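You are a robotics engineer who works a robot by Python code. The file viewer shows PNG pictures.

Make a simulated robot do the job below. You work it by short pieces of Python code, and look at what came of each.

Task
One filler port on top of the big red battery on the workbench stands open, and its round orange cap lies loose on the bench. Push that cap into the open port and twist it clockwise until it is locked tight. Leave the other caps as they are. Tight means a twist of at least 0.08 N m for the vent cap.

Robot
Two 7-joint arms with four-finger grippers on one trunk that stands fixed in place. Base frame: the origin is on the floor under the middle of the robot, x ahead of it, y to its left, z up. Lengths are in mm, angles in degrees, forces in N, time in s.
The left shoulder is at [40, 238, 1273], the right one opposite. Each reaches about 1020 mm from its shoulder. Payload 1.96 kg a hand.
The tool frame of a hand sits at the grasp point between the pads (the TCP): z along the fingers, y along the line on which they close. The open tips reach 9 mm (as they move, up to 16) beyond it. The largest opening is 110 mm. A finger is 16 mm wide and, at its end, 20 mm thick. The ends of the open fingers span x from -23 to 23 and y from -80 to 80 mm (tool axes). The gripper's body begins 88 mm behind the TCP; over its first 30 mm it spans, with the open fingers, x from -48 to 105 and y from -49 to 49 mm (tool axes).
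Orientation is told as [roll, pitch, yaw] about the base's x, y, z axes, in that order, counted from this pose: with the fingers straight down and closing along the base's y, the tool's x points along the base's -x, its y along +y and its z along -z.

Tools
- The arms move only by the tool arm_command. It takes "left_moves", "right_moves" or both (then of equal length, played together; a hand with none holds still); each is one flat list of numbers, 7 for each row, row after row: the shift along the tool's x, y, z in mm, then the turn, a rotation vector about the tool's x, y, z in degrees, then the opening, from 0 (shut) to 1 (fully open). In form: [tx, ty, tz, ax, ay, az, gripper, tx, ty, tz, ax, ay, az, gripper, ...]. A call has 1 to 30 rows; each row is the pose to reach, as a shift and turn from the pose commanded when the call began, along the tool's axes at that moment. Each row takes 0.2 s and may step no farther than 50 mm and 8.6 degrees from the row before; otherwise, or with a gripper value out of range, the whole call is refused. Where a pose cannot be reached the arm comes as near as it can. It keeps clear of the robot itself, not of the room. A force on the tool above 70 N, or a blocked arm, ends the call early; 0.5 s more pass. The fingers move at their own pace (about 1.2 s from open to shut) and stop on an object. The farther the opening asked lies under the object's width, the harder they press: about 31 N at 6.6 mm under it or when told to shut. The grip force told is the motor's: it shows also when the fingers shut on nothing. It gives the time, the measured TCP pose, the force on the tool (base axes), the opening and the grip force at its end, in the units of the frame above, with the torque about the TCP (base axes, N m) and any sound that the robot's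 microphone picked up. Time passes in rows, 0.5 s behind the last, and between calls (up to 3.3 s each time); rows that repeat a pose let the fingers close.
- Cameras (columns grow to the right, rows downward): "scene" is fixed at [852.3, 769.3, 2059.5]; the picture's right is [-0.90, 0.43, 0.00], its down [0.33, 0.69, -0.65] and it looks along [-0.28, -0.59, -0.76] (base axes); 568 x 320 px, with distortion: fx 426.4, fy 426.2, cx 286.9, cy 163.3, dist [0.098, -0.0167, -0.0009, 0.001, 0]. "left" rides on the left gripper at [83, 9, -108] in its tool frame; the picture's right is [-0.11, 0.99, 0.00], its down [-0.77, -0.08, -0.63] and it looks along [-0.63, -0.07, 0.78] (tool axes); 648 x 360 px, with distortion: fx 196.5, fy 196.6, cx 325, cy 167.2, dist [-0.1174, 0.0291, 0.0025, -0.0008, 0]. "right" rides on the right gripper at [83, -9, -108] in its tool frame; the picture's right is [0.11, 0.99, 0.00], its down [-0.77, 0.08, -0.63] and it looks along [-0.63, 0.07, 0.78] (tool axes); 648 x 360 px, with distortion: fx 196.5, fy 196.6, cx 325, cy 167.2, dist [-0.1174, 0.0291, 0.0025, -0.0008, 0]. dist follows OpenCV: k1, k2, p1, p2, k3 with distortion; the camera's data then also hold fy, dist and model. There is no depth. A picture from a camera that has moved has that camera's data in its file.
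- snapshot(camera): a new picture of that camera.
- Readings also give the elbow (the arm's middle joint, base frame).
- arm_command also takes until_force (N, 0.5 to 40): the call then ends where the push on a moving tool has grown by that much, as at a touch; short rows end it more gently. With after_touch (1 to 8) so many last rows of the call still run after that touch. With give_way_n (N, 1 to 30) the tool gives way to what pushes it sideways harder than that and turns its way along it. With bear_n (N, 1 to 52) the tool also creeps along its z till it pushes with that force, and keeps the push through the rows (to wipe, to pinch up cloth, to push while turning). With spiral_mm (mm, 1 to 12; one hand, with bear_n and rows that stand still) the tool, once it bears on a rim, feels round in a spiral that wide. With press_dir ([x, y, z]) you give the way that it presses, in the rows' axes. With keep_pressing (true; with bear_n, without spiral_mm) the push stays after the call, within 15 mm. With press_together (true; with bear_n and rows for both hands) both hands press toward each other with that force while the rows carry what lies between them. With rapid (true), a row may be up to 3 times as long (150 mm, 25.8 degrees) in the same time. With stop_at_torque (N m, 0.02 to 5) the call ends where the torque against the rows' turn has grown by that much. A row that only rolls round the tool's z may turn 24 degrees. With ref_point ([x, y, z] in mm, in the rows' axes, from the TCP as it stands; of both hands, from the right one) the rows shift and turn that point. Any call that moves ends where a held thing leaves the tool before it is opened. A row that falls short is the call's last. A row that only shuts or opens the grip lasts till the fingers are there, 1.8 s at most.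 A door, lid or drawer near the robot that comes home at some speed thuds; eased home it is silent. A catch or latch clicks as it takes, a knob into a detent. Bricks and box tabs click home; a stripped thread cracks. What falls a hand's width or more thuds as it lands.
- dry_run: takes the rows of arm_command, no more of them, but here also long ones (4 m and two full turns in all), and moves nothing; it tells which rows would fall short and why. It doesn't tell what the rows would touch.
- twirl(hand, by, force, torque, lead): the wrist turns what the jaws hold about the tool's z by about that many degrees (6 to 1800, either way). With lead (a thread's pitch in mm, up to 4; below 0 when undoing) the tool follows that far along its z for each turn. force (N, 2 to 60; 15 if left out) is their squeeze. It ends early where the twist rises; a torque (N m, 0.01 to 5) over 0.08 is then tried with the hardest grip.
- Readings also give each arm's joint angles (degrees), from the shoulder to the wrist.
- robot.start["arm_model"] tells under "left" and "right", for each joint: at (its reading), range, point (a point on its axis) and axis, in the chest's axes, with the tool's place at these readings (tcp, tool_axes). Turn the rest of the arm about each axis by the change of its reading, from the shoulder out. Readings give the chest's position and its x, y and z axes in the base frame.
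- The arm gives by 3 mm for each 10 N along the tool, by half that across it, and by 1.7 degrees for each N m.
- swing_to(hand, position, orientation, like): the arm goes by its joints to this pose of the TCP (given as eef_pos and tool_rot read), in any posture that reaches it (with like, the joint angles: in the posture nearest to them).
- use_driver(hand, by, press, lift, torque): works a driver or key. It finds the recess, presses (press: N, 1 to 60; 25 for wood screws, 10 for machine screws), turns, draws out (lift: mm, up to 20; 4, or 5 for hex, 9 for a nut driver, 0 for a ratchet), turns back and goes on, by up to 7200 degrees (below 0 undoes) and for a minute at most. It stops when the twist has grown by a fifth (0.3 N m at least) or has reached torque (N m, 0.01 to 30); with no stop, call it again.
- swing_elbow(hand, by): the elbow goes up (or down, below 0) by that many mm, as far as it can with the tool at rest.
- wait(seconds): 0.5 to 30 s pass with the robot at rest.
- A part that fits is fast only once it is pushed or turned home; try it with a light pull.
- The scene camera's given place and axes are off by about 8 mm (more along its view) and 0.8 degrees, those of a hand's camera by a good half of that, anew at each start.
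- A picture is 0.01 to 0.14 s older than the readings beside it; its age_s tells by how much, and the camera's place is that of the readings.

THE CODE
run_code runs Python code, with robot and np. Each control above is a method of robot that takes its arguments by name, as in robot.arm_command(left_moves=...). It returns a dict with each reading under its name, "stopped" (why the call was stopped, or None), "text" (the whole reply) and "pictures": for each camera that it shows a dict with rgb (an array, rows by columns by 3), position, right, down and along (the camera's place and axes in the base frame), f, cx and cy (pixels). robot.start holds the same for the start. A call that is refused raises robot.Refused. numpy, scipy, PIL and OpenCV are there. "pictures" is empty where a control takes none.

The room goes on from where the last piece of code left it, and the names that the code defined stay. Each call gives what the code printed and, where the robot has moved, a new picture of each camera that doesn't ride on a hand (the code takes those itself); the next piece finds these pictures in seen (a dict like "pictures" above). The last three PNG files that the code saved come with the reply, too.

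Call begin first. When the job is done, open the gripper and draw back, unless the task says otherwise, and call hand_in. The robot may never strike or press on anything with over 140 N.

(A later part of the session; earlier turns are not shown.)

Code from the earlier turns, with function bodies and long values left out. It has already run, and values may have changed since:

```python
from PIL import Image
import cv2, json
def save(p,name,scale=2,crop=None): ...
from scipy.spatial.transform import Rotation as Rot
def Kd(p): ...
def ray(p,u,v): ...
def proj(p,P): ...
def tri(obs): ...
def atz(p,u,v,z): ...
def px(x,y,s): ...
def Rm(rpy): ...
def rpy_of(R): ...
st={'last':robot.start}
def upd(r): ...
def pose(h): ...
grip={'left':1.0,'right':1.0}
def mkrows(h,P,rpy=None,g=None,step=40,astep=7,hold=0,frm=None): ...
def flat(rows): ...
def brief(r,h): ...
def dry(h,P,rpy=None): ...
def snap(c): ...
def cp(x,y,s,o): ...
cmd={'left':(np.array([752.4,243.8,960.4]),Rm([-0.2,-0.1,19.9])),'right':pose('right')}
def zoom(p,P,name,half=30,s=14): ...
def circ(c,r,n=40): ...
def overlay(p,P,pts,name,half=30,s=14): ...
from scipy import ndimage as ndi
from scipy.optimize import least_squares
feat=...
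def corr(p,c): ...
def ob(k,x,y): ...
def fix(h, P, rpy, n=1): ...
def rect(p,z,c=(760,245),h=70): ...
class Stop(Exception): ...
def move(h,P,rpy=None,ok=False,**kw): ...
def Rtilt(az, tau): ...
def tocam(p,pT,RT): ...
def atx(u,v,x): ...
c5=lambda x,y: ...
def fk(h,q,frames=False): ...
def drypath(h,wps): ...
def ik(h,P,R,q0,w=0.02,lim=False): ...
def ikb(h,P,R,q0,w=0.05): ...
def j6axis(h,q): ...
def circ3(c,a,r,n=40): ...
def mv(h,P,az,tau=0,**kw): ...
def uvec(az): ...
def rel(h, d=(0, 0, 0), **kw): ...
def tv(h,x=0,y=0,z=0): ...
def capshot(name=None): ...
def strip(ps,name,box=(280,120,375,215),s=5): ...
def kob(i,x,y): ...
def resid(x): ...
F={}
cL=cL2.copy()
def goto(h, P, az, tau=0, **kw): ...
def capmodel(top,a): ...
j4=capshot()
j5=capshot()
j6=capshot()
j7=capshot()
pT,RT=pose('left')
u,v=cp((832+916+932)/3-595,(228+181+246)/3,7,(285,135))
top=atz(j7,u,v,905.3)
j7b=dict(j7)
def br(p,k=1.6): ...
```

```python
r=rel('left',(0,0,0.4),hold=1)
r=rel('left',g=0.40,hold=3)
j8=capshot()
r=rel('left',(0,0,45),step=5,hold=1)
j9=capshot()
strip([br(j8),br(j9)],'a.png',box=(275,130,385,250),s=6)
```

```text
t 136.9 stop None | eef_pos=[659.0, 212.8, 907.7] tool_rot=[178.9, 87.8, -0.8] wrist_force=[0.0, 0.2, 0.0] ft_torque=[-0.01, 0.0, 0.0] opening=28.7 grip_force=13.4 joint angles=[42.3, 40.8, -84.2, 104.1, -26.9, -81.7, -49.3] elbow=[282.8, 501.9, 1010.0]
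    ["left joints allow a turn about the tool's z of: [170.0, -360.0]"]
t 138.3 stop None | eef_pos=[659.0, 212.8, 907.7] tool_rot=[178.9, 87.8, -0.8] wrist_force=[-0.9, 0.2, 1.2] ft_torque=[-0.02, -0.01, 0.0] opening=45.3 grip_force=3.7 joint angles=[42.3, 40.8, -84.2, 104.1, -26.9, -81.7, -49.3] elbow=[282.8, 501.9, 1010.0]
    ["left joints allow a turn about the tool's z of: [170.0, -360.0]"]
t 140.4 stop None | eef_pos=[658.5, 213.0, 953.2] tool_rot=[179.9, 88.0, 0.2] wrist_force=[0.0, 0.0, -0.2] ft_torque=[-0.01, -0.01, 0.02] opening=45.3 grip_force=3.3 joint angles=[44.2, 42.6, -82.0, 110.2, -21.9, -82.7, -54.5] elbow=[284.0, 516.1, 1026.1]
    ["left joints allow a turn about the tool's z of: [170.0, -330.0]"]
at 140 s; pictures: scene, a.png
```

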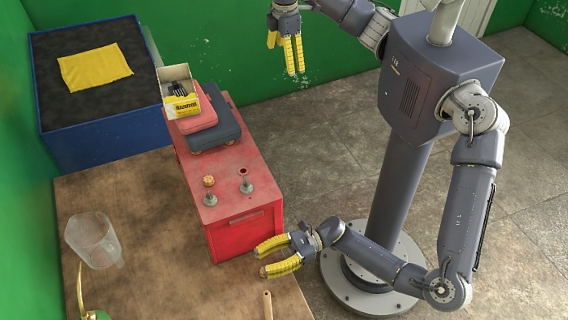

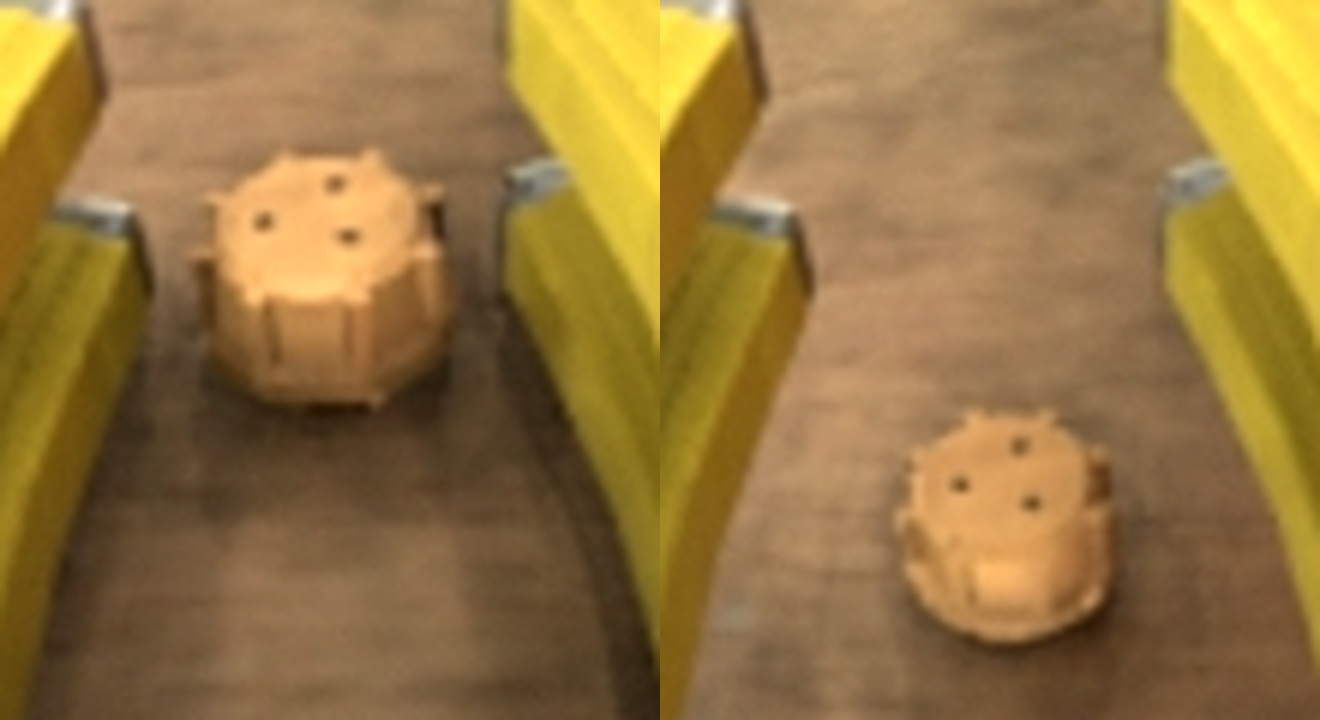

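```python
def holes(p,guess,half=16,s=10):
    u,v=guess;o=(int(u)-half,int(v)-half)
    im=np.array(Image.fromarray(p['rgb']).crop((o[0],o[1],o[0]+2*half,o[1]+2*half)).resize((2*half*s,2*half*s),Image.BICUBIC)).astype(float)
    g=np.log(im[...,0]+10);d=ndi.gaussian_filter(g,6)-ndi.median_filter(g[::3,::3],size=17).repeat(3,0).repeat(3,1)[:g.shape[0],:g.shape[1]]
    mn=(d==ndi.minimum_filter(d,25));yy,xx=np.nonzero(mn)
    keep=np.hypot(xx-half*s,yy-half*s)<half*s*0.75
    c=sorted(zip(d[yy,xx][keep],xx[keep],yy[keep]))[:3]
    im=np.clip(im*1.5,0,255).astype(np.uint8)
    for _,x,y in c: cv2.circle(im,(int(x),int(y)),12,(0,255,0),1)
    return np.array([cp(x,y,s,o) for _,x,y in c]),im
cmd['left']=pose('left')
W_=[j8,j9]
r=mv('left',[660,213,945],0,55,hold=2);W_.append(capshot())
r=mv('left',[660,213,940],0,25,hold=2);W_.append(capshot())
r=mv('left',[660,213,935],0,0,hold=2);W_.append(capshot())
H=[holes(p,proj(p,[660,213,902])[0]) for p in W_]
Image.fromarray(np.hstack([h[1] for h in H])).save('a.png')
print(tri([(p,*h[0].mean(0)) for p,h in zip(W_,H)]))
```

```text
t 142.2 stop None | eef_pos=[657.9, 212.6, 945.4] tool_rot=[-0.2, 54.9, 179.5] wrist_force=[0.6, 0.0, -0.5] ft_torque=[-0.03, -0.01, 0.02] opening=45.3 grip_force=3.2 joint angles=[57.1, 44.5, -78.6, 116.9, 36.1, -87.2, -76.1] elbow=[328.1, 526.2, 1095.5]
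    ["left joints allow a turn about the tool's z of: [140.0, -240.0]"]
t 143.7 stop None | eef_pos=[659.4, 212.5, 941.9] tool_rot=[-0.1, 25.0, 179.6] wrist_force=[-1.8, -0.3, 0.4] ft_torque=[-0.03, -0.02, 0.02] opening=45.3 grip_force=3.0 joint angles=[69.1, 40.7, -79.2, 104.7, 80.2, -95.1, -87.5] elbow=[373.2, 503.3, 1150.3]
    ["left joints allow a turn about the tool's z of: [80.0, -260.0]"]
t 145.0 stop None | eef_pos=[659.8, 211.0, 937.3] tool_rot=[0.3, -0.2, 179.6] wrist_force=[-1.4, -0.1, 0.1] ft_torque=[-0.01, -0.01, 0.0] opening=45.3 grip_force=3.0 joint angles=[75.7, 33.6, -82.6, 84.6, 112.5, -106.9, -96.1] elbow=[416.2, 457.9, 1180.6]
    ["left joints allow a turn about the tool's z of: [80.0, -290.0]"]
(array([659.6, 213.1, 902.4]), [0.4, 1.0, 0.5, 1.2, 0.8])
at 145 s; pictures: scene, a.png
```

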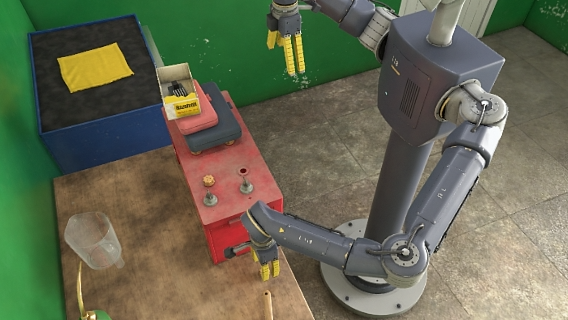

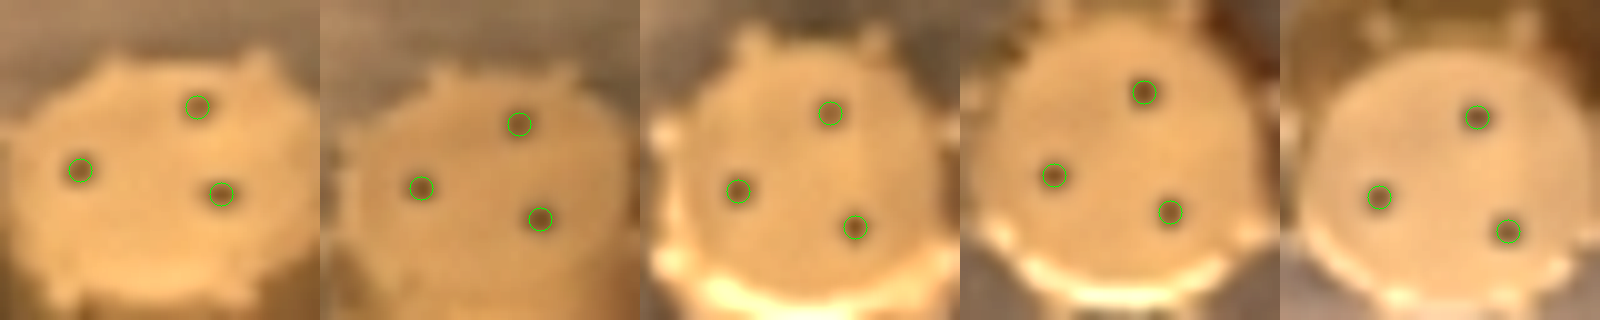

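```python
def uncorr(q,c):
    B2=np.stack([q['right'],q['down'],q['along']],1);B=B2@Rot.from_rotvec(c[3:6],degrees=True).as_matrix().T
    p=dict(q);p['position']=q['position']-B@c[:3];p['right'],p['down'],p['along']=B.T;return p
feat['cap2']=[(uncorr(p,cL),*h[0].mean(0)) for p,h in zip(W_,H)]
names=list(feat)
def resid(x):
    out=[];Pd={}
    for i,n in enumerate(names):
        P=Pd[n]=x[6+3*i:9+3*i];w=0.5 if n.startswith('spot') else 1
        for p,u,v in feat[n]: out+=list(w*(proj(corr(p,x[:6]),P)[0]-[u,v])/0.7)
        if n.startswith('spot'): out.append((P[2]-880.5)/2)
    out.append((Pd['cap'][2]-Pd['cap2'][2])/0.7)
    return np.array(out+list(x[:3]/3)+list(x[3:6]/0.35))
x0=np.concatenate([cL]+[tri(feat[n])[0] for n in names])
sol=least_squares(resid,x0);cL3=sol.x[:6]
sd=np.sqrt(np.diag(np.linalg.inv(sol.jac.T@sol.jac)))
print(cL3.round(2),sd[:6].round(2),np.sqrt((sol.fun[:-6]**2).mean())*0.7)
for i,n in enumerate(names):
    F[n]=sol.x[6+3*i:9+3*i];print(n,F[n].round(1),sd[6+3*i:9+3*i].round(1))
cL=cL3.copy();port=F['port'].copy();cap2=F['cap2'].copy()
r=mv('left',[735,213,937],0,0,g=0.135,hold=2)
r=mv('left',[735,213,903],0,0,step=10)
r=mv('left',[735,213,885],0,0,step=0.8,until_force=3,ok=True)
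r=rel('left',(0,0,40),step=10)
```

```text
[-1.49  0.71  6.15  0.09  0.26 -0.01] [0.52 0.84 0.89 0.12 0.1  0.11] 0.4718111576111849
port [ 627.2   -3.  1108.7] [0.3 0.3 1.4]
cap [758.4 245.4 903. ] [0.7 0.5 0.8]
plus [ 645.7   94.6 1108. ] [0.4 0.4 1.1]
brush [687.3 288.  917.8] [0.5 0.9 2.1]
spot [670.7 414.5 880.1] [0.8 1.7 1.4]
spot2 [665.4 284.1 880.5] [0.8 1.1 1.9]
stemS [679.4 204.4 894.7] [0.8 0.5 1.3]
flS [688.5 204.7 896.1] [1.2 0.6 2.6]
topS [702.4 205.6 892. ] [1.  0.5 2.2]
cap2 [660.6 213.  903. ] [0.8 0.4 0.5]
t 146.1 stop None | eef_pos=[734.1, 214.1, 937.5] tool_rot=[0.3, -0.3, 179.6] wrist_force=[0.3, -0.5, 0.7] ft_torque=[-0.03, 0.02, 0.03] opening=16.8 grip_force=4.7 joint angles=[76.5, 25.4, -79.7, 64.1, 111.7, -107.5, -108.4] elbow=[443.4, 399.4, 1181.1]
    ["left joints allow a turn about the tool's z of: [70.0, -300.0]"]
t 147.2 stop None | eef_pos=[734.7, 212.3, 902.3] tool_rot=[0.2, -0.2, 179.6] wrist_force=[0.1, 0.3, 0.8] ft_torque=[0.03, -0.02, 0.01] opening=16.8 grip_force=4.3 joint angles=[73.5, 24.4, -79.2, 62.1, 108.0, -104.4, -110.9] elbow=[442.5, 391.5, 1159.8]
    ["left joints allow a turn about the tool's z of: [60.0, -300.0]"]
t 151.2 stop stopped in row 17 (left hand): the force on the tool changed by as much as was asked; the commanded pose now lies on the row's line, as far along as the tool got | eef_pos=[736.5, 211.9, 893.0] tool_rot=[0.2, -0.2, 179.6] wrist_force=[0.4, 0.4, 0.6] ft_torque=[-0.01, -0.04, 0.0] opening=15.4 grip_force=4.9 joint angles=[72.8, 24.0, -79.1, 61.2, 107.0, -103.5, -111.8] elbow=[440.4, 389.7, 1155.1]
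    ["left joints allow a turn about the tool's z of: [60.0, -310.0]", "stopped in row 17 (left hand): the force on the tool changed by as much as was asked; the commanded pose now lies on the row's line, as far along as the tool got"]
t 152.4 stop None | eef_pos=[734.9, 213.2, 932.6] tool_rot=[0.2, -0.1, 179.6] wrist_force=[0.0, 0.1, 0.0] ft_torque=[0.0, 0.01, -0.01] opening=15.4 grip_force=4.3 joint angles=[75.7, 25.3, -79.0, 63.9, 110.7, -107.4, -108.5] elbow=[444.5, 400.0, 1175.3]
    ["left joints allow a turn about the tool's z of: [60.0, -300.0]"]
at 152 s; pictures: scene
```

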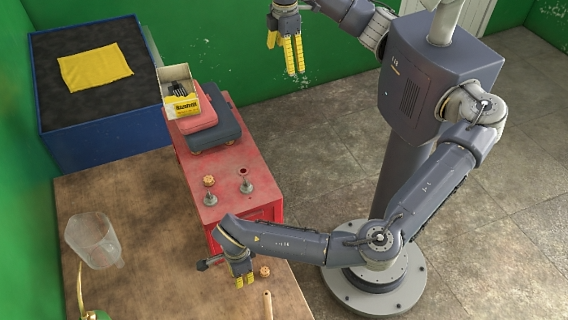

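```python
r=mv('left',[cap2[0],cap2[1],932],0,g=0.40,hold=2)
r=mv('left',[cap2[0],cap2[1],912],0,step=7,hold=2)
def capintool(z=903,guess=None):
    p=capshot();pT,RT=pose('left')
    h,im=holes(p,proj(p,cap2 if guess is None else guess)[0])
    P=atz(p,*h.mean(0),z);T=RT.T@(P-pT);print('cap',P,'tool',T.round(1));return p,T,im
p,T,im=capintool()
r=rel('left',tv('left',T[0],T[1],r['left_eef_pos'][2]-899.7),step=3,hold=2)
g1,T,im=capintool()
strip([br(p),br(g1)],'a.png',box=(275,110,375,210),s=7)
```

```text
t 153.3 stop None | eef_pos=[660.1, 212.1, 930.9] tool_rot=[-0.3, 0.3, -179.8] wrist_force=[0.3, 0.0, -0.2] ft_torque=[0.01, 0.01, 0.01] opening=45.5 grip_force=3.5 joint angles=[74.5, 33.5, -81.5, 84.6, 111.1, -107.4, -95.4] elbow=[415.3, 455.8, 1173.0]
    ["left joints allow a turn about the tool's z of: [80.0, -290.0]"]
t 154.4 stop None | eef_pos=[659.7, 212.6, 911.7] tool_rot=[-0.1, 0.1, -179.9] wrist_force=[0.0, -0.2, 0.8] ft_torque=[0.02, 0.03, 0.01] opening=45.5 grip_force=3.5 joint angles=[72.7, 33.1, -81.3, 83.4, 109.3, -106.0, -96.7] elbow=[415.4, 454.0, 1163.6]
    ["left joints allow a turn about the tool's z of: [80.0, -280.0]"]
cap [661.8 211.4 903. ] tool [2.1 1.2 8.7]
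t 155.9 stop None | eef_pos=[661.4, 212.2, 899.4] tool_rot=[-0.1, 0.1, -179.9] wrist_force=[-0.1, 0.4, 0.4] ft_torque=[0.03, -0.01, -0.05] opening=45.5 grip_force=3.7 joint angles=[71.7, 32.5, -81.1, 82.2, 107.9, -105.1, -97.8] elbow=[412.4, 447.5, 1156.1]
    ["left joints allow a turn about the tool's z of: [80.0, -280.0]"]
cap [660.8 212.  903. ] tool [-0.6  0.2 -3.6]
at 156 s; pictures: scene, a.png
```

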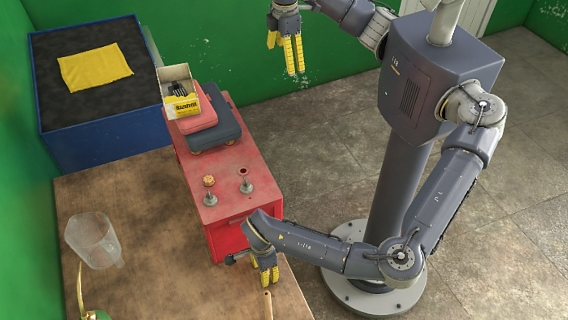

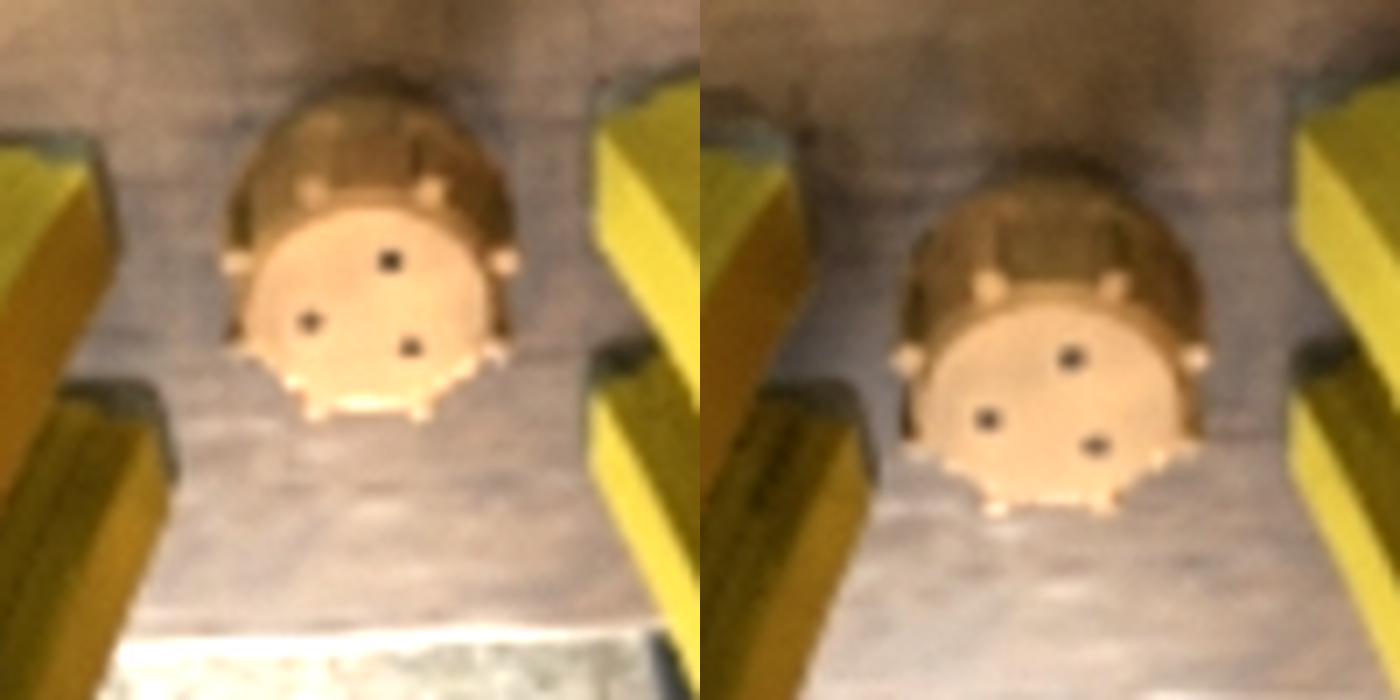

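```python
G=[]
for g in (0.26,0.21,0.17,0.13,0.10):
    r=rel('left',g=g,hold=2);G.append(br(capshot()))
    if r['left_grip_force']>12: break
strip(G,'a.png',box=(290,125,365,200),s=5)
```

```text
t 157.1 stop None | eef_pos=[661.4, 212.3, 899.4] tool_rot=[-0.1, 0.1, -179.9] wrist_force=[-0.5, 0.1, -0.5] ft_torque=[-0.03, 0.01, 0.03] opening=29.8 grip_force=3.6 joint angles=[71.7, 32.5, -81.1, 82.2, 107.9, -105.1, -97.7] elbow=[412.4, 447.5, 1156.1]
    ["left joints allow a turn about the tool's z of: [80.0, -280.0]"]
t 158.3 stop None | eef_pos=[661.4, 212.2, 899.4] tool_rot=[-0.1, 0.1, -179.9] wrist_force=[-0.6, -1.5, 0.2] ft_torque=[-0.01, -0.04, -0.02] opening=24.6 grip_force=4.0 joint angles=[71.7, 32.5, -81.1, 82.2, 107.9, -105.1, -97.8] elbow=[412.4, 447.5, 1156.1]
    ["left joints allow a turn about the tool's z of: [80.0, -280.0]"]
t 159.5 stop None | eef_pos=[661.4, 212.3, 899.4] tool_rot=[-0.1, 0.1, -179.9] wrist_force=[0.3, 0.0, -0.5] ft_torque=[0.02, 0.02, -0.04] opening=19.5 grip_force=4.3 joint angles=[71.7, 32.5, -81.1, 82.2, 107.9, -105.1, -97.8] elbow=[412.4, 447.5, 1156.1]
    ["left joints allow a turn about the tool's z of: [80.0, -280.0]"]
t 160.5 stop None | eef_pos=[661.4, 212.2, 899.5] tool_rot=[-0.1, 0.1, -179.9] wrist_force=[0.2, 0.2, 0.5] ft_torque=[-0.01, 0.0, -0.03] opening=17.2 grip_force=11.5 joint angles=[71.7, 32.5, -81.1, 82.2, 107.9, -105.1, -97.7] elbow=[412.4, 447.5, 1156.1]
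    ["left joints allow a turn about the tool's z of: [80.0, -280.0]"]
t 161.9 stop None | eef_pos=[661.4, 212.3, 899.9] tool_rot=[-0.1, 0.1, -179.9] wrist_force=[-0.1, -0.5, 0.5] ft_torque=[-0.01, 0.0, 0.0] opening=15.8 grip_force=18.6 joint angles=[71.7, 32.5, -81.1, 82.3, 108.0, -105.1, -97.7] elbow=[412.4, 447.5, 1156.1]
    ["left joints allow a turn about the tool's z of: [80.0, -280.0]"]
at 162 s; pictures: scene, a.png
```

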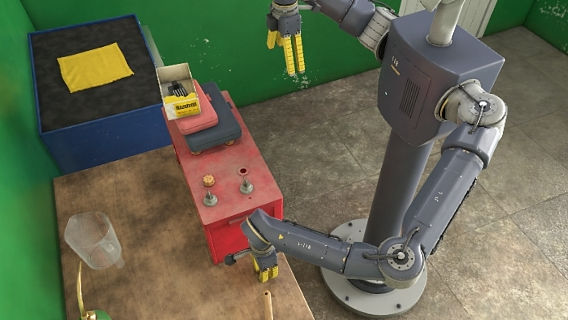

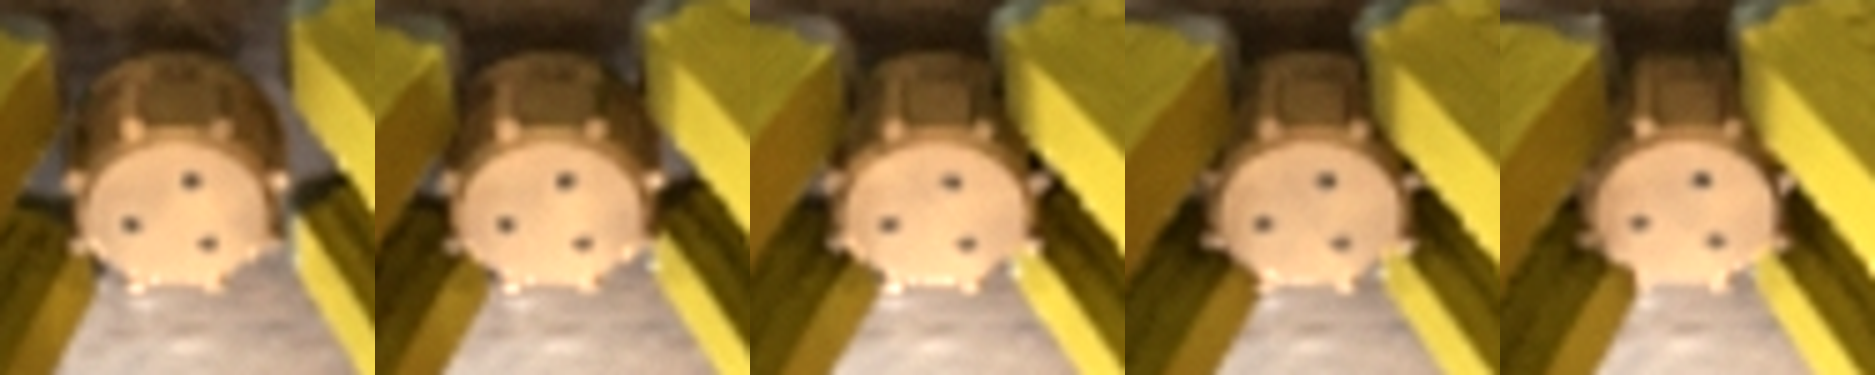

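```python
def caphold():
    p=capshot();h,im=holes(p,(325.5,166.5));print('holes px',h.round(2).tolist(),'mean',h.mean(0).round(2));return p
h0=caphold()
r=rel('left',(0,0,6),step=3,hold=1)
r=rel('left',(40,0,0),step=8)
rows=[[8*(-1)**i,0,-4*(i%2),0,0,0,grip['left']] for i in range(6)]+[[0,0,0,0,0,0,grip['left']]]
r=upd(robot.arm_command(left_moves=flat(rows)));brief(r,'left')
h1=caphold()
r=upd(robot.wait(seconds=8));brief(r,'left')
h2=caphold()
strip([br(h0),br(h1),br(h2)],'a.png',box=(290,125,365,200),s=7)
```

```text
holes px [[329.95, 160.55], [317.45, 169.05], [332.75, 172.85]] mean [326.72 167.48]
t 162.6 stop None | eef_pos=[660.8, 212.2, 906.0] tool_rot=[-0.1, 0.1, -179.9] wrist_force=[0.1, -0.4, 0.1] ft_torque=[0.0, -0.01, 0.0] opening=15.8 grip_force=18.7 joint angles=[72.3, 32.7, -81.2, 82.7, 108.6, -105.6, -97.2] elbow=[413.4, 449.8, 1161.6]
    ["left joints allow a turn about the tool's z of: [80.0, -280.0]"]
t 164.1 stop None | eef_pos=[701.8, 212.5, 905.6] tool_rot=[-0.2, 0.1, -179.9] wrist_force=[0.2, 0.2, 0.9] ft_torque=[0.0, 0.02, 0.01] opening=15.8 grip_force=18.3 joint angles=[72.8, 28.5, -79.7, 72.4, 108.3, -105.6, -103.6] elbow=[427.0, 417.8, 1158.1]
    ["left joints allow a turn about the tool's z of: [70.0, -300.0]"]
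t 165.9 stop None | eef_pos=[700.0, 211.9, 906.4] tool_rot=[-0.2, 0.3, -179.9] wrist_force=[-0.6, 0.4, 0.0] ft_torque=[-0.06, -0.03, 0.01] opening=15.8 grip_force=18.6 joint angles=[72.7, 28.7, -79.5, 73.0, 108.1, -105.8, -103.2] elbow=[427.4, 420.8, 1157.5]
    ["left joints allow a turn about the tool's z of: [70.0, -300.0]"]
holes px [[329.95, 160.55], [317.35, 169.05], [332.85, 172.75]] mean [326.72 167.45]
t 173.9 stop None | eef_pos=[699.6, 211.5, 905.9] tool_rot=[-0.2, 0.3, -179.9] wrist_force=[-0.5, 0.0, 0.3] ft_torque=[-0.01, 0.02, -0.03] opening=15.8 grip_force=18.4 joint angles=[72.6, 28.7, -79.6, 73.1, 108.0, -105.8, -103.1] elbow=[428.5, 423.4, 1158.3]
holes px [[329.95, 160.55], [317.35, 169.05], [332.75, 172.95]] mean [326.68 167.52]
at 174 s; pictures: scene, a.png
```

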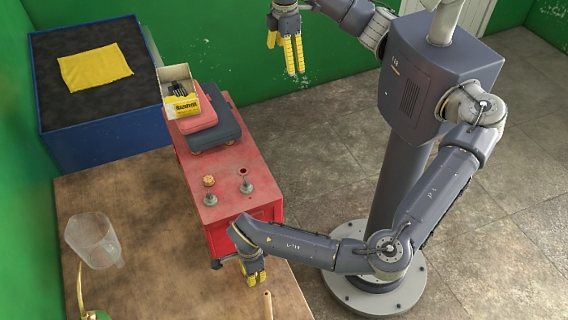

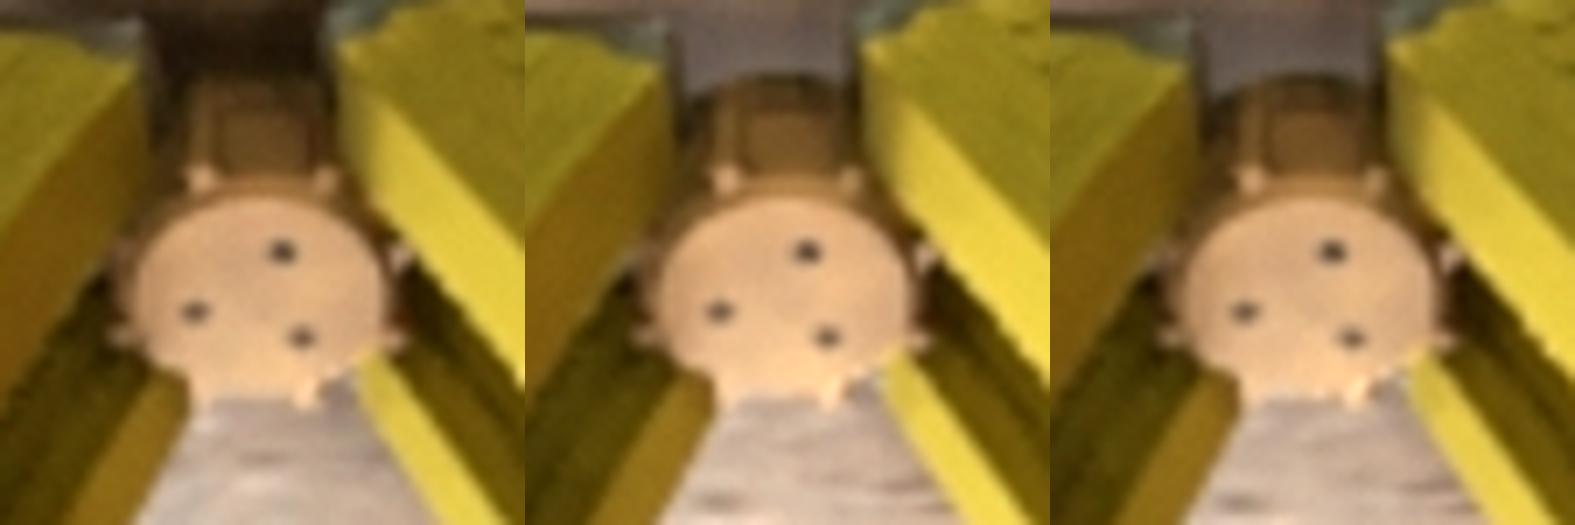

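```python
t=drypath('left',[([700,215,910],Rtilt(115,0)),([700,215,1190],Rtilt(115,0)),([630,-3,1190],Rtilt(115,0)),([627,-3,1120],Rtilt(115,0)),([627,-3,1120],Rtilt(28,0))]);print(t)
assert 'every row' in t
r=mv('left',[700,215,910],115,astep=6)
r=mv('left',[700,215,1190],115,step=14)
caphold()
r=mv('left',[650,5,1190],115,step=12)
r=mv('left',[port[0],port[1],1170],115,step=8,hold=2)
h3=caphold();save(h3,'l.png')
overlay(h3,port+[0,0,25],[circ(port,9),circ(port,17)],'a.png',half=60,s=8)
```

```text
every row is in reach
t 178.3 stop None | eef_pos=[696.2, 214.5, 909.9] tool_rot=[0.3, 0.4, -65.0] wrist_force=[-0.3, -0.1, -0.4] ft_torque=[0.04, 0.01, 0.03] opening=15.8 grip_force=18.3 joint angles=[80.0, 29.5, -93.2, 73.6, 112.5, -96.0, 9.0] elbow=[434.2, 429.1, 1202.0]
    ["left joints allow a turn about the tool's z of: [190.0, -180.0]"]
t 182.7 stop None | eef_pos=[697.0, 214.0, 1190.6] tool_rot=[0.3, 0.4, -65.1] wrist_force=[0.1, -0.1, -0.2] ft_torque=[-0.02, -0.01, 0.02] opening=15.8 grip_force=18.3 joint angles=[105.2, 29.3, -95.2, 73.2, 141.7, -118.6, 18.9] elbow=[430.0, 426.7, 1373.1]
    ["left joints allow a turn about the tool's z of: [220.0, -180.0]"]
holes px [[329.95, 160.75], [317.45, 169.15], [332.75, 172.95]] mean [326.72 167.62]
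t 186.8 stop None | eef_pos=[647.7, 2.9, 1189.2] tool_rot=[0.3, 0.4, -65.1] wrist_force=[-0.3, -0.1, 0.6] ft_torque=[-0.01, 0.0, -0.06] opening=15.8 grip_force=18.2 joint angles=[107.3, 11.1, -97.1, 74.7, 143.3, -111.6, 34.0] elbow=[463.4, 292.3, 1400.2]
    ["left joints allow a turn about the tool's z of: [240.0, -160.0]"]
t 188.0 stop None | eef_pos=[624.3, -5.8, 1168.5] tool_rot=[0.3, 0.4, -65.1] wrist_force=[0.1, 0.1, 0.5] ft_torque=[-0.01, 0.02, -0.01] opening=15.8 grip_force=18.5 joint angles=[106.5, 12.0, -97.4, 80.5, 141.1, -108.5, 37.0] elbow=[463.4, 299.7, 1392.7]
    ["left joints allow a turn about the tool's z of: [250.0, -160.0]"]
holes px [[329.95, 160.75], [317.15, 169.15], [332.85, 172.95]] mean [326.65 167.62]
a.png [268  76]
at 188 s; pictures: scene, l.png, a.png
```

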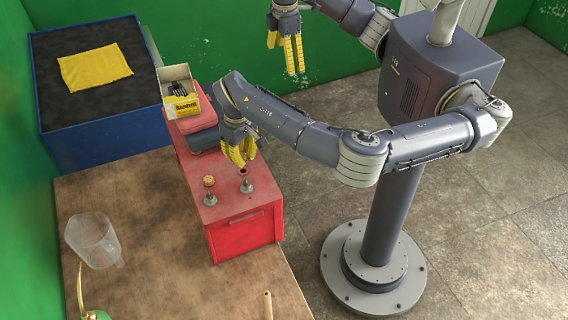

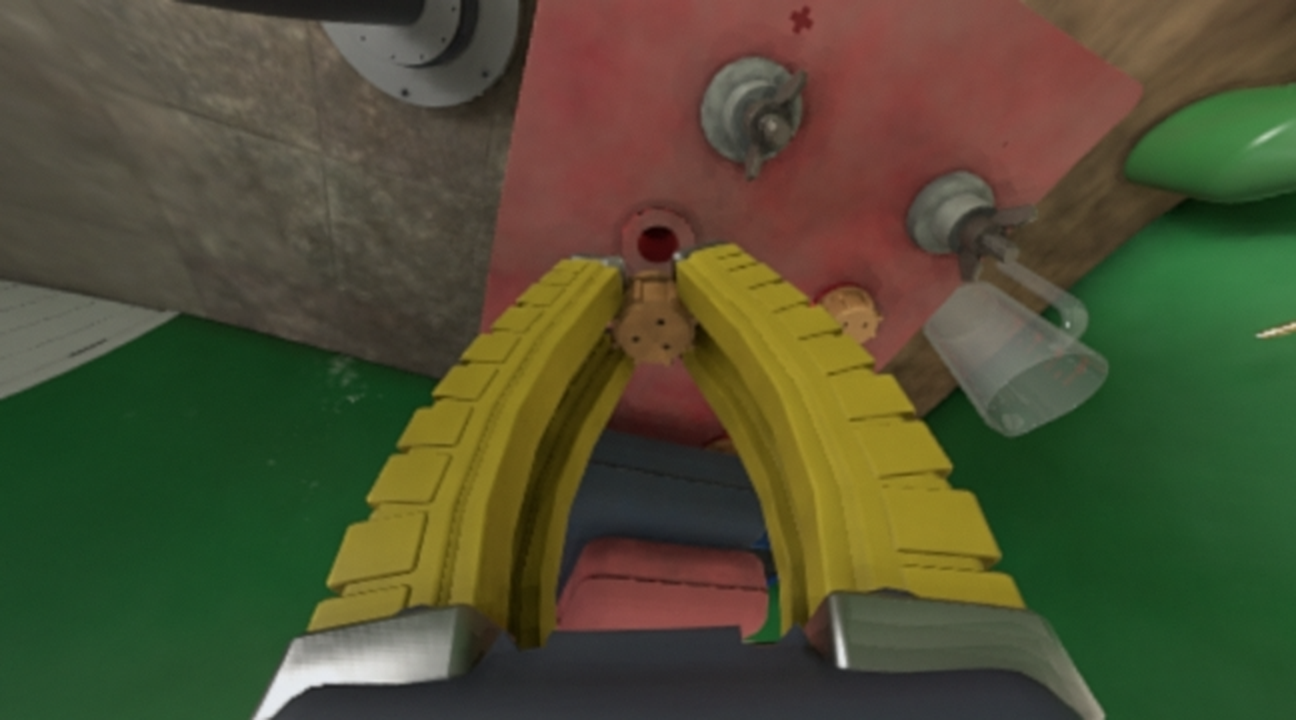

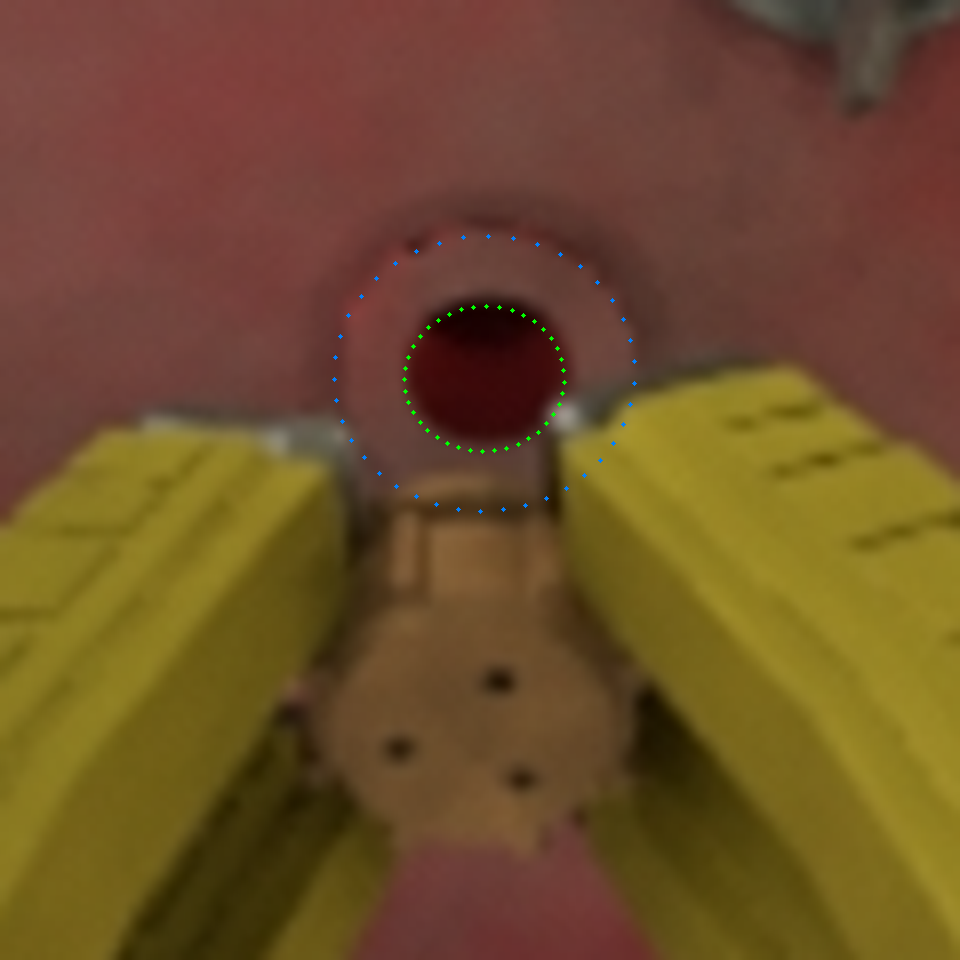

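```python
def portfit(p,show=None):
    u,v=proj(p,port)[0];o=(int(u)-25,int(v)-25);s=8
    im=np.array(Image.fromarray(p['rgb']).crop((o[0],o[1],o[0]+50,o[1]+50)).resize((400,400),Image.BICUBIC))
    g=im[...,1].astype(float);rr=np.hypot(*(np.mgrid[:400,:400]-204))
    ring=np.median(g[(rr>95)&(rr<120)&(np.mgrid[:400,:400][0]<200)])
    m=g<(ring+np.median(g[170:240,170:240]))/2
    lab,n=ndi.label(m);m=lab==lab[204,204]
    cs,_=cv2.findContours(m.astype(np.uint8),cv2.RETR_EXTERNAL,cv2.CHAIN_APPROX_NONE);c=max(cs,key=len)[:,0]
    P=np.array([atz(p,*cp(x,y,s,o),port[2]) for x,y in c[::6]])[:,:2]
    f=least_squares(lambda x:np.linalg.norm(P-x[:2],axis=1)-x[2],[*P.mean(0),9],loss='cauchy',f_scale=0.3).x
    return np.array([f[0],f[1],port[2]]),f[2]
def status():
    p=capshot();pT,RT=pose('left');Pp,rad=portfit(p)
    h,_=holes(p,(326,167));ct=tocam(p,pT,RT);capt=atz(ct,*h.mean(0),-3.3)
    print('port',Pp.round(1),'r',round(rad,1),'port-TCP',(Pp-pT).round(1),'cap in tool',capt)
    return p,Pp-pT-RT@np.array([capt[0],capt[1],0])
r=goto('left',[port[0],port[1],1168],115,hold=3)
p,e=status();print(e.round(1))
r=rel('left',(e[0],e[1],0),hold=3)
p,e=status();print(e.round(1))
```

```text
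t 188.9 stop None | eef_pos=[628.1, -2.5, 1169.1] tool_rot=[-0.1, -0.6, -64.9] wrist_force=[-0.5, -0.3, -0.1] ft_torque=[0.02, 0.03, -0.02] opening=15.8 grip_force=19.1 joint angles=[106.1, 12.7, -97.0, 80.6, 140.4, -107.9, 36.6] elbow=[465.2, 302.0, 1391.0]
    ["left joints allow a turn about the tool's z of: [250.0, -160.0]"]
port [ 627.6   -3.8 1108.7] r 9.1 port-TCP [ -0.5  -1.3 -60.4] cap in tool [-0.2  0.5 -3.3]
[ -1.   -1.4 -60.4]
t 189.8 stop None | eef_pos=[626.2, -2.8, 1167.8] tool_rot=[-0.1, -0.6, -64.9] wrist_force=[-0.2, 0.1, -0.1] ft_torque=[0.01, -0.02, -0.02] opening=15.8 grip_force=18.3 joint angles=[106.1, 12.6, -97.0, 80.8, 140.4, -107.8, 36.8] elbow=[465.2, 302.0, 1391.0]
    ["left joints allow a turn about the tool's z of: [250.0, -160.0]"]
port [ 627.8   -2.5 1108.7] r 9.1 port-TCP [  1.6   0.3 -59.1] cap in tool [-1.3  0.6 -3.3]
[  0.5   1.2 -59.1]
at 190 s; pictures: scene
```

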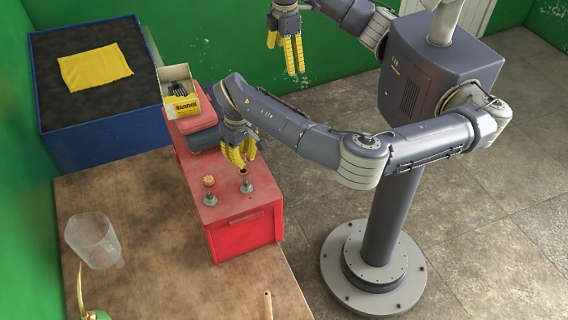

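```python
r=move('left',cmd['left'][0]+[0.3,0.3,-33],[0,0.4,-65],step=5,hold=2)
i0=caphold()
overlay(br(i0),port+[0,0,15],[circ(port,9),circ(port,17)],'b.png',half=50,s=9)
pT,RT=pose('left');print('TCP - port',(pT-port).round(1))
```

```text
t 191.7 stop None | eef_pos=[628.1, -1.5, 1136.0] tool_rot=[0.0, 0.2, -64.8] wrist_force=[0.5, -0.8, -1.0] ft_torque=[0.0, 0.01, 0.0] opening=15.8 grip_force=18.6 joint angles=[103.5, 12.5, -97.8, 81.5, 137.3, -106.2, 36.6] elbow=[468.4, 303.4, 1370.0]
    ["left joints allow a turn about the tool's z of: [240.0, -170.0]"]
holes px [[329.95, 160.65], [317.35, 169.15], [332.85, 172.95]] mean [326.72 167.58]
b.png [274 104]
TCP - port [ 0.9  1.5 27.3]
at 192 s; pictures: scene, b.png
```

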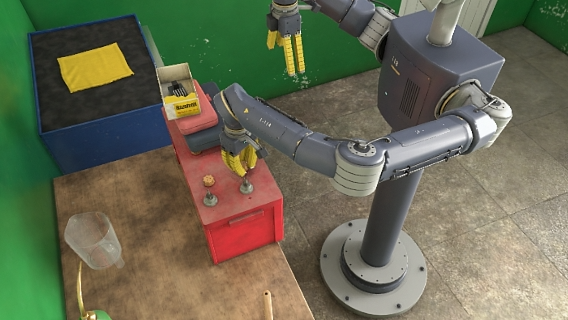

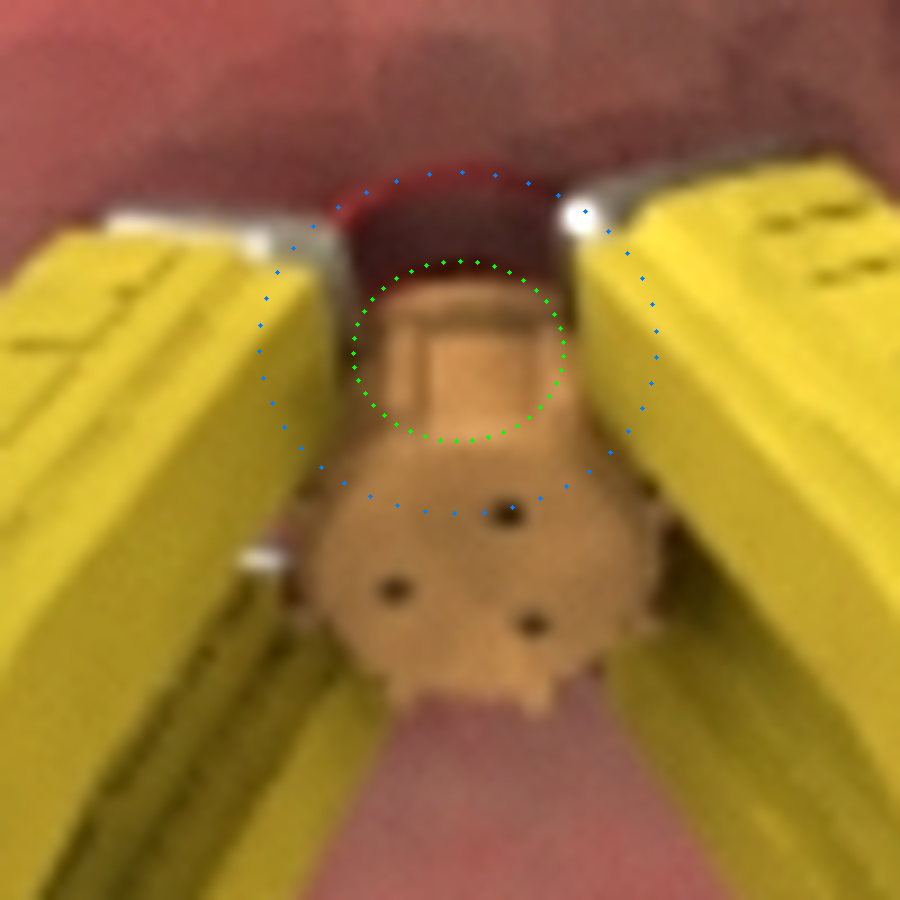

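```python
r=rel('left',(-0.6,-1.2,-4),step=2,hold=1)
r=rel('left',(0,0,-14),step=0.6,until_force=3,ok=True)
i1=caphold()
overlay(br(i1),port+[0,0,15],[circ(port,17)],'b.png',half=50,s=9)
pT,RT=pose('left');print('TCP - port',(pT-port).round(1))
```

```text
t 192.6 stop None | eef_pos=[626.2, -4.6, 1132.2] tool_rot=[0.0, 0.2, -64.8] wrist_force=[0.5, 0.2, -0.1] ft_torque=[0.02, 0.0, 0.0] opening=15.8 grip_force=18.7 joint angles=[103.2, 12.5, -97.8, 81.9, 136.9, -105.8, 36.9] elbow=[470.2, 300.7, 1367.7]
    ["left joints allow a turn about the tool's z of: [240.0, -170.0]"]
t 194.9 stop stopped in row 9 (left hand): the force on the tool changed by as much as was asked; the commanded pose now lies on the row's line, as far along as the tool got | eef_pos=[626.0, -3.4, 1128.8] tool_rot=[0.0, 0.2, -64.8] wrist_force=[-0.5, -0.2, 0.3] ft_torque=[0.02, 0.01, 0.01] opening=16.4 grip_force=19.9 joint angles=[103.0, 12.5, -97.9, 81.9, 136.6, -105.6, 36.8] elbow=[470.8, 298.1, 1366.4]
    ["left joints allow a turn about the tool's z of: [240.0, -170.0]", "stopped in row 9 (left hand): the force on the tool changed by as much as was asked; the commanded pose now lies on the row's line, as far along as the tool got"]
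holes px [[330.05, 160.75], [317.55, 169.25], [333.05, 173.15]] mean [326.88 167.72]
b.png [277 107]
TCP - port [-1.2 -0.4 20.1]
at 195 s; pictures: scene, b.png
```

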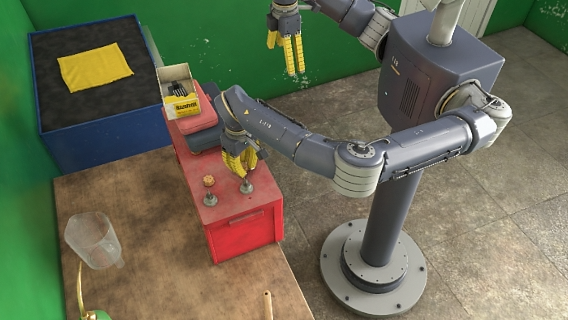

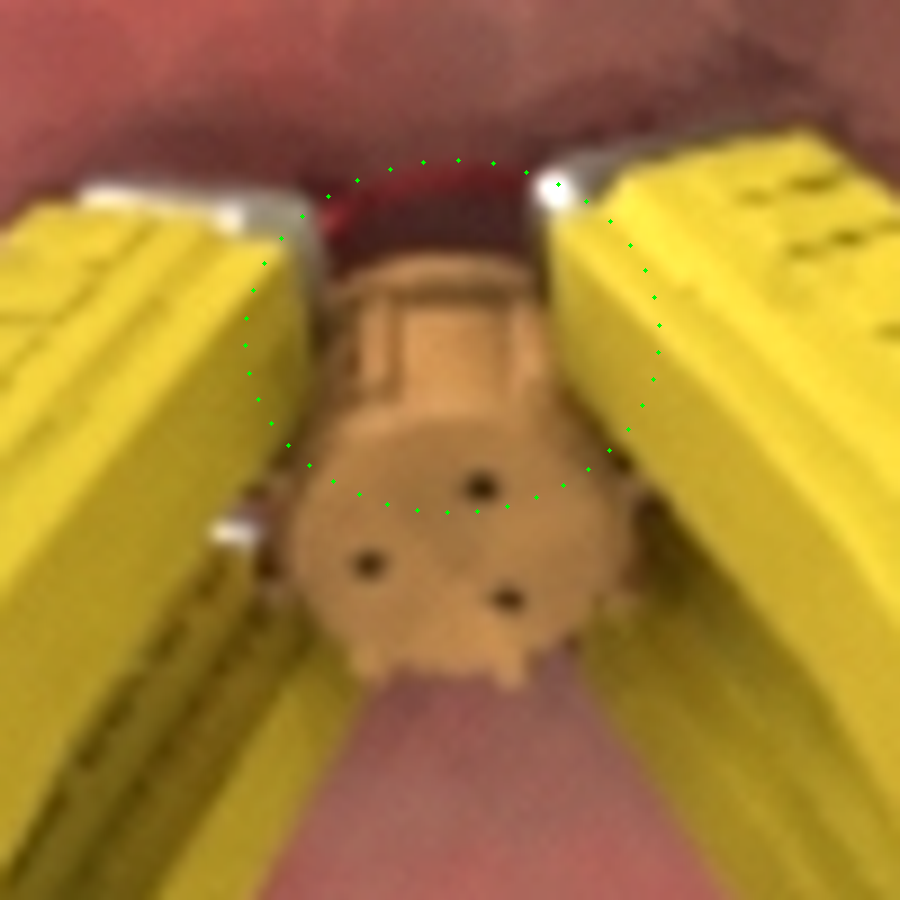

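```python
r=rel('left',(0,0,1.5),hold=1)
r=rel('left',(1.0,0.2,0),hold=2)
rows=[[0,0,0,0,0,0,grip['left']]]*5
r=upd(robot.arm_command(left_moves=flat(rows),bear_n=8,spiral_mm=3));brief(r,'left');cmd['left']=pose('left')
i2=caphold()
overlay(br(i2),port+[0,0,15],[circ(port,17)],'b.png',half=50,s=9)
pT,RT=pose('left');print('TCP - port',(pT-port).round(1))
```

```text
t 195.3 stop None | eef_pos=[625.7, -4.5, 1129.8] tool_rot=[0.0, 0.2, -64.8] wrist_force=[0.1, -0.2, 0.0] ft_torque=[-0.02, -0.01, -0.01] opening=16.4 grip_force=19.6 joint angles=[103.2, 12.4, -97.9, 81.9, 136.8, -105.7, 36.9] elbow=[469.0, 300.4, 1367.9]
    ["left joints allow a turn about the tool's z of: [240.0, -170.0]"]
t 196.0 stop None | eef_pos=[627.5, -4.2, 1130.7] tool_rot=[0.0, 0.2, -64.8] wrist_force=[-0.6, 0.1, -0.2] ft_torque=[-0.02, 0.01, 0.01] opening=16.4 grip_force=19.2 joint angles=[103.1, 12.4, -97.8, 81.6, 136.8, -105.8, 36.7] elbow=[467.6, 300.8, 1369.3]
    ["left joints allow a turn about the tool's z of: [240.0, -170.0]"]
t 201.0 stop stopped in row 5 (left hand): it sank and bears again, or is held from two sides; the commanded pose is now the measured one | eef_pos=[627.5, -3.8, 1122.9] tool_rot=[-0.8, -0.1, -64.9] wrist_force=[0.2, -0.5, 2.2] ft_torque=[0.0, -0.01, 0.01] opening=16.8 grip_force=20.0 joint angles=[102.2, 12.8, -97.6, 81.6, 136.3, -105.1, 36.0] elbow=[471.7, 303.8, 1360.8]
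    ["left joints allow a turn about the tool's z of: [240.0, -170.0]", 'the left tool went since the first touch: [0.3, 1.2, -5.3]', 'stopped in row 5 (left hand): it sank and bears again, or is held from two sides; the commanded pose is now the measured one']
holes px [[317.15, 169.55], [329.65, 161.25], [332.45, 173.55]] mean [326.42 168.12]
b.png [276 114]
TCP - port [ 0.3 -0.8 14.2]
at 201 s; pictures: scene, b.png
```

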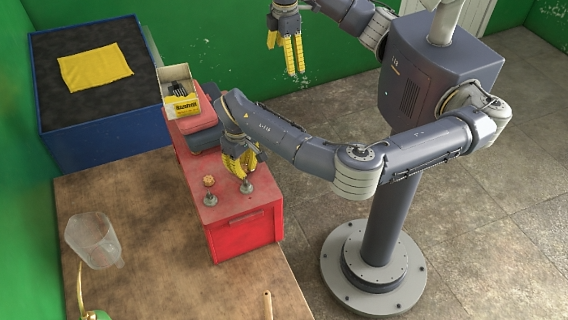

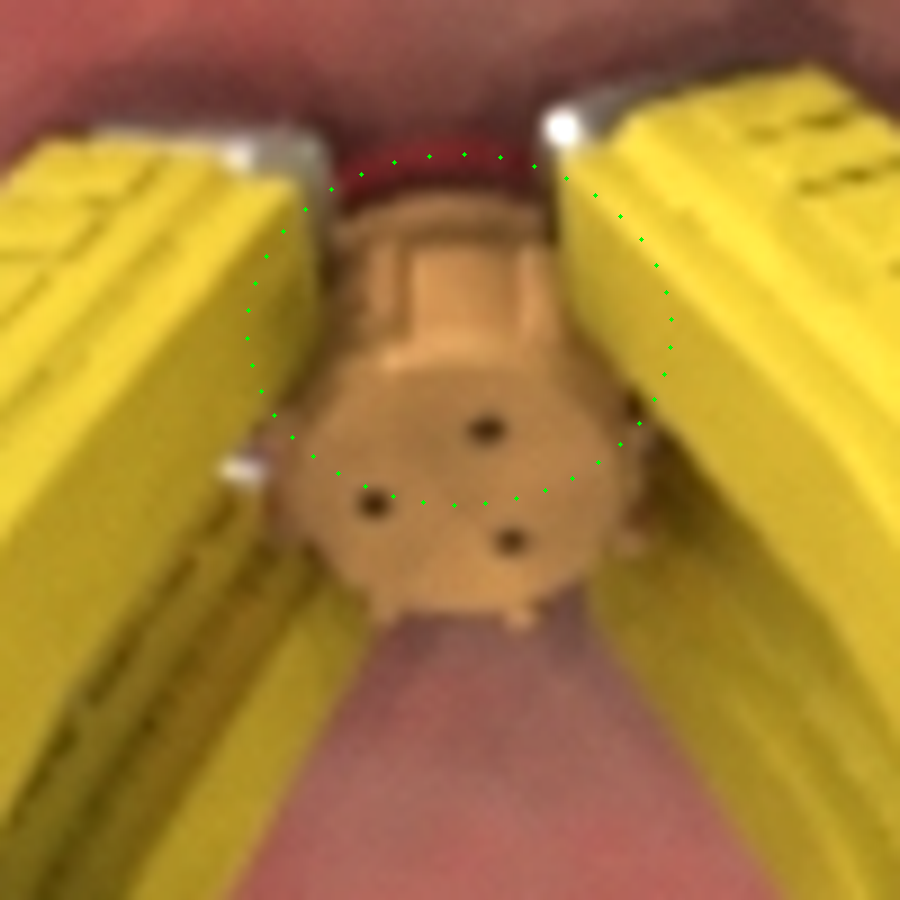

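```python
def az_now(): R=pose('left')[1];return np.degrees(np.arctan2(R[1,0],R[0,0]))
def twist(deg,step=3,**kw):
    n=int(np.ceil(abs(deg)/step));rows=[[0,0,0,0,0,deg*(i+1)/n,grip['left']] for i in range(n)]
    a0=az_now()
    r=upd(robot.arm_command(left_moves=flat(rows),**kw));brief(r,'left');cmd['left']=pose('left')
    print('   turned',round(a0-az_now(),1),'az',round(az_now(),1));return r
def settle(s=1.0):
    r=upd(robot.wait(seconds=s));print('   rest: F',r['left_wrist_force'],'T',r['left_ft_torque'],'pos',r['left_eef_pos'],'open',r['left_opening']);return r
r=twist(40,bear_n=5,stop_at_torque=0.12)
settle()
i3=caphold()
strip([br(i2),br(i3)],'a.png',box=(275,110,375,210),s=7)
```

```text
t 204.2 stop None | eef_pos=[627.5, -3.7, 1122.5] tool_rot=[-0.4, -0.9, -104.9] wrist_force=[0.4, -0.5, 4.9] ft_torque=[0.02, 0.04, 0.03] opening=16.8 grip_force=20.2 joint angles=[96.8, 13.2, -89.0, 81.8, 134.5, -114.0, 1.5] elbow=[475.4, 307.0, 1326.5]
    ["left joints allow a turn about the tool's z of: [200.0, -210.0]"]
   turned 40.0 az 75.1
   rest: F [0.3, 0.1, 5.0] T [0.04, -0.02, 0.03] pos [627.5, -3.7, 1122.5] open 16.8
holes px [[330.05, 161.45], [332.15, 173.65], [317.35, 169.85]] mean [326.52 168.32]
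at 205 s; pictures: scene, a.png
```

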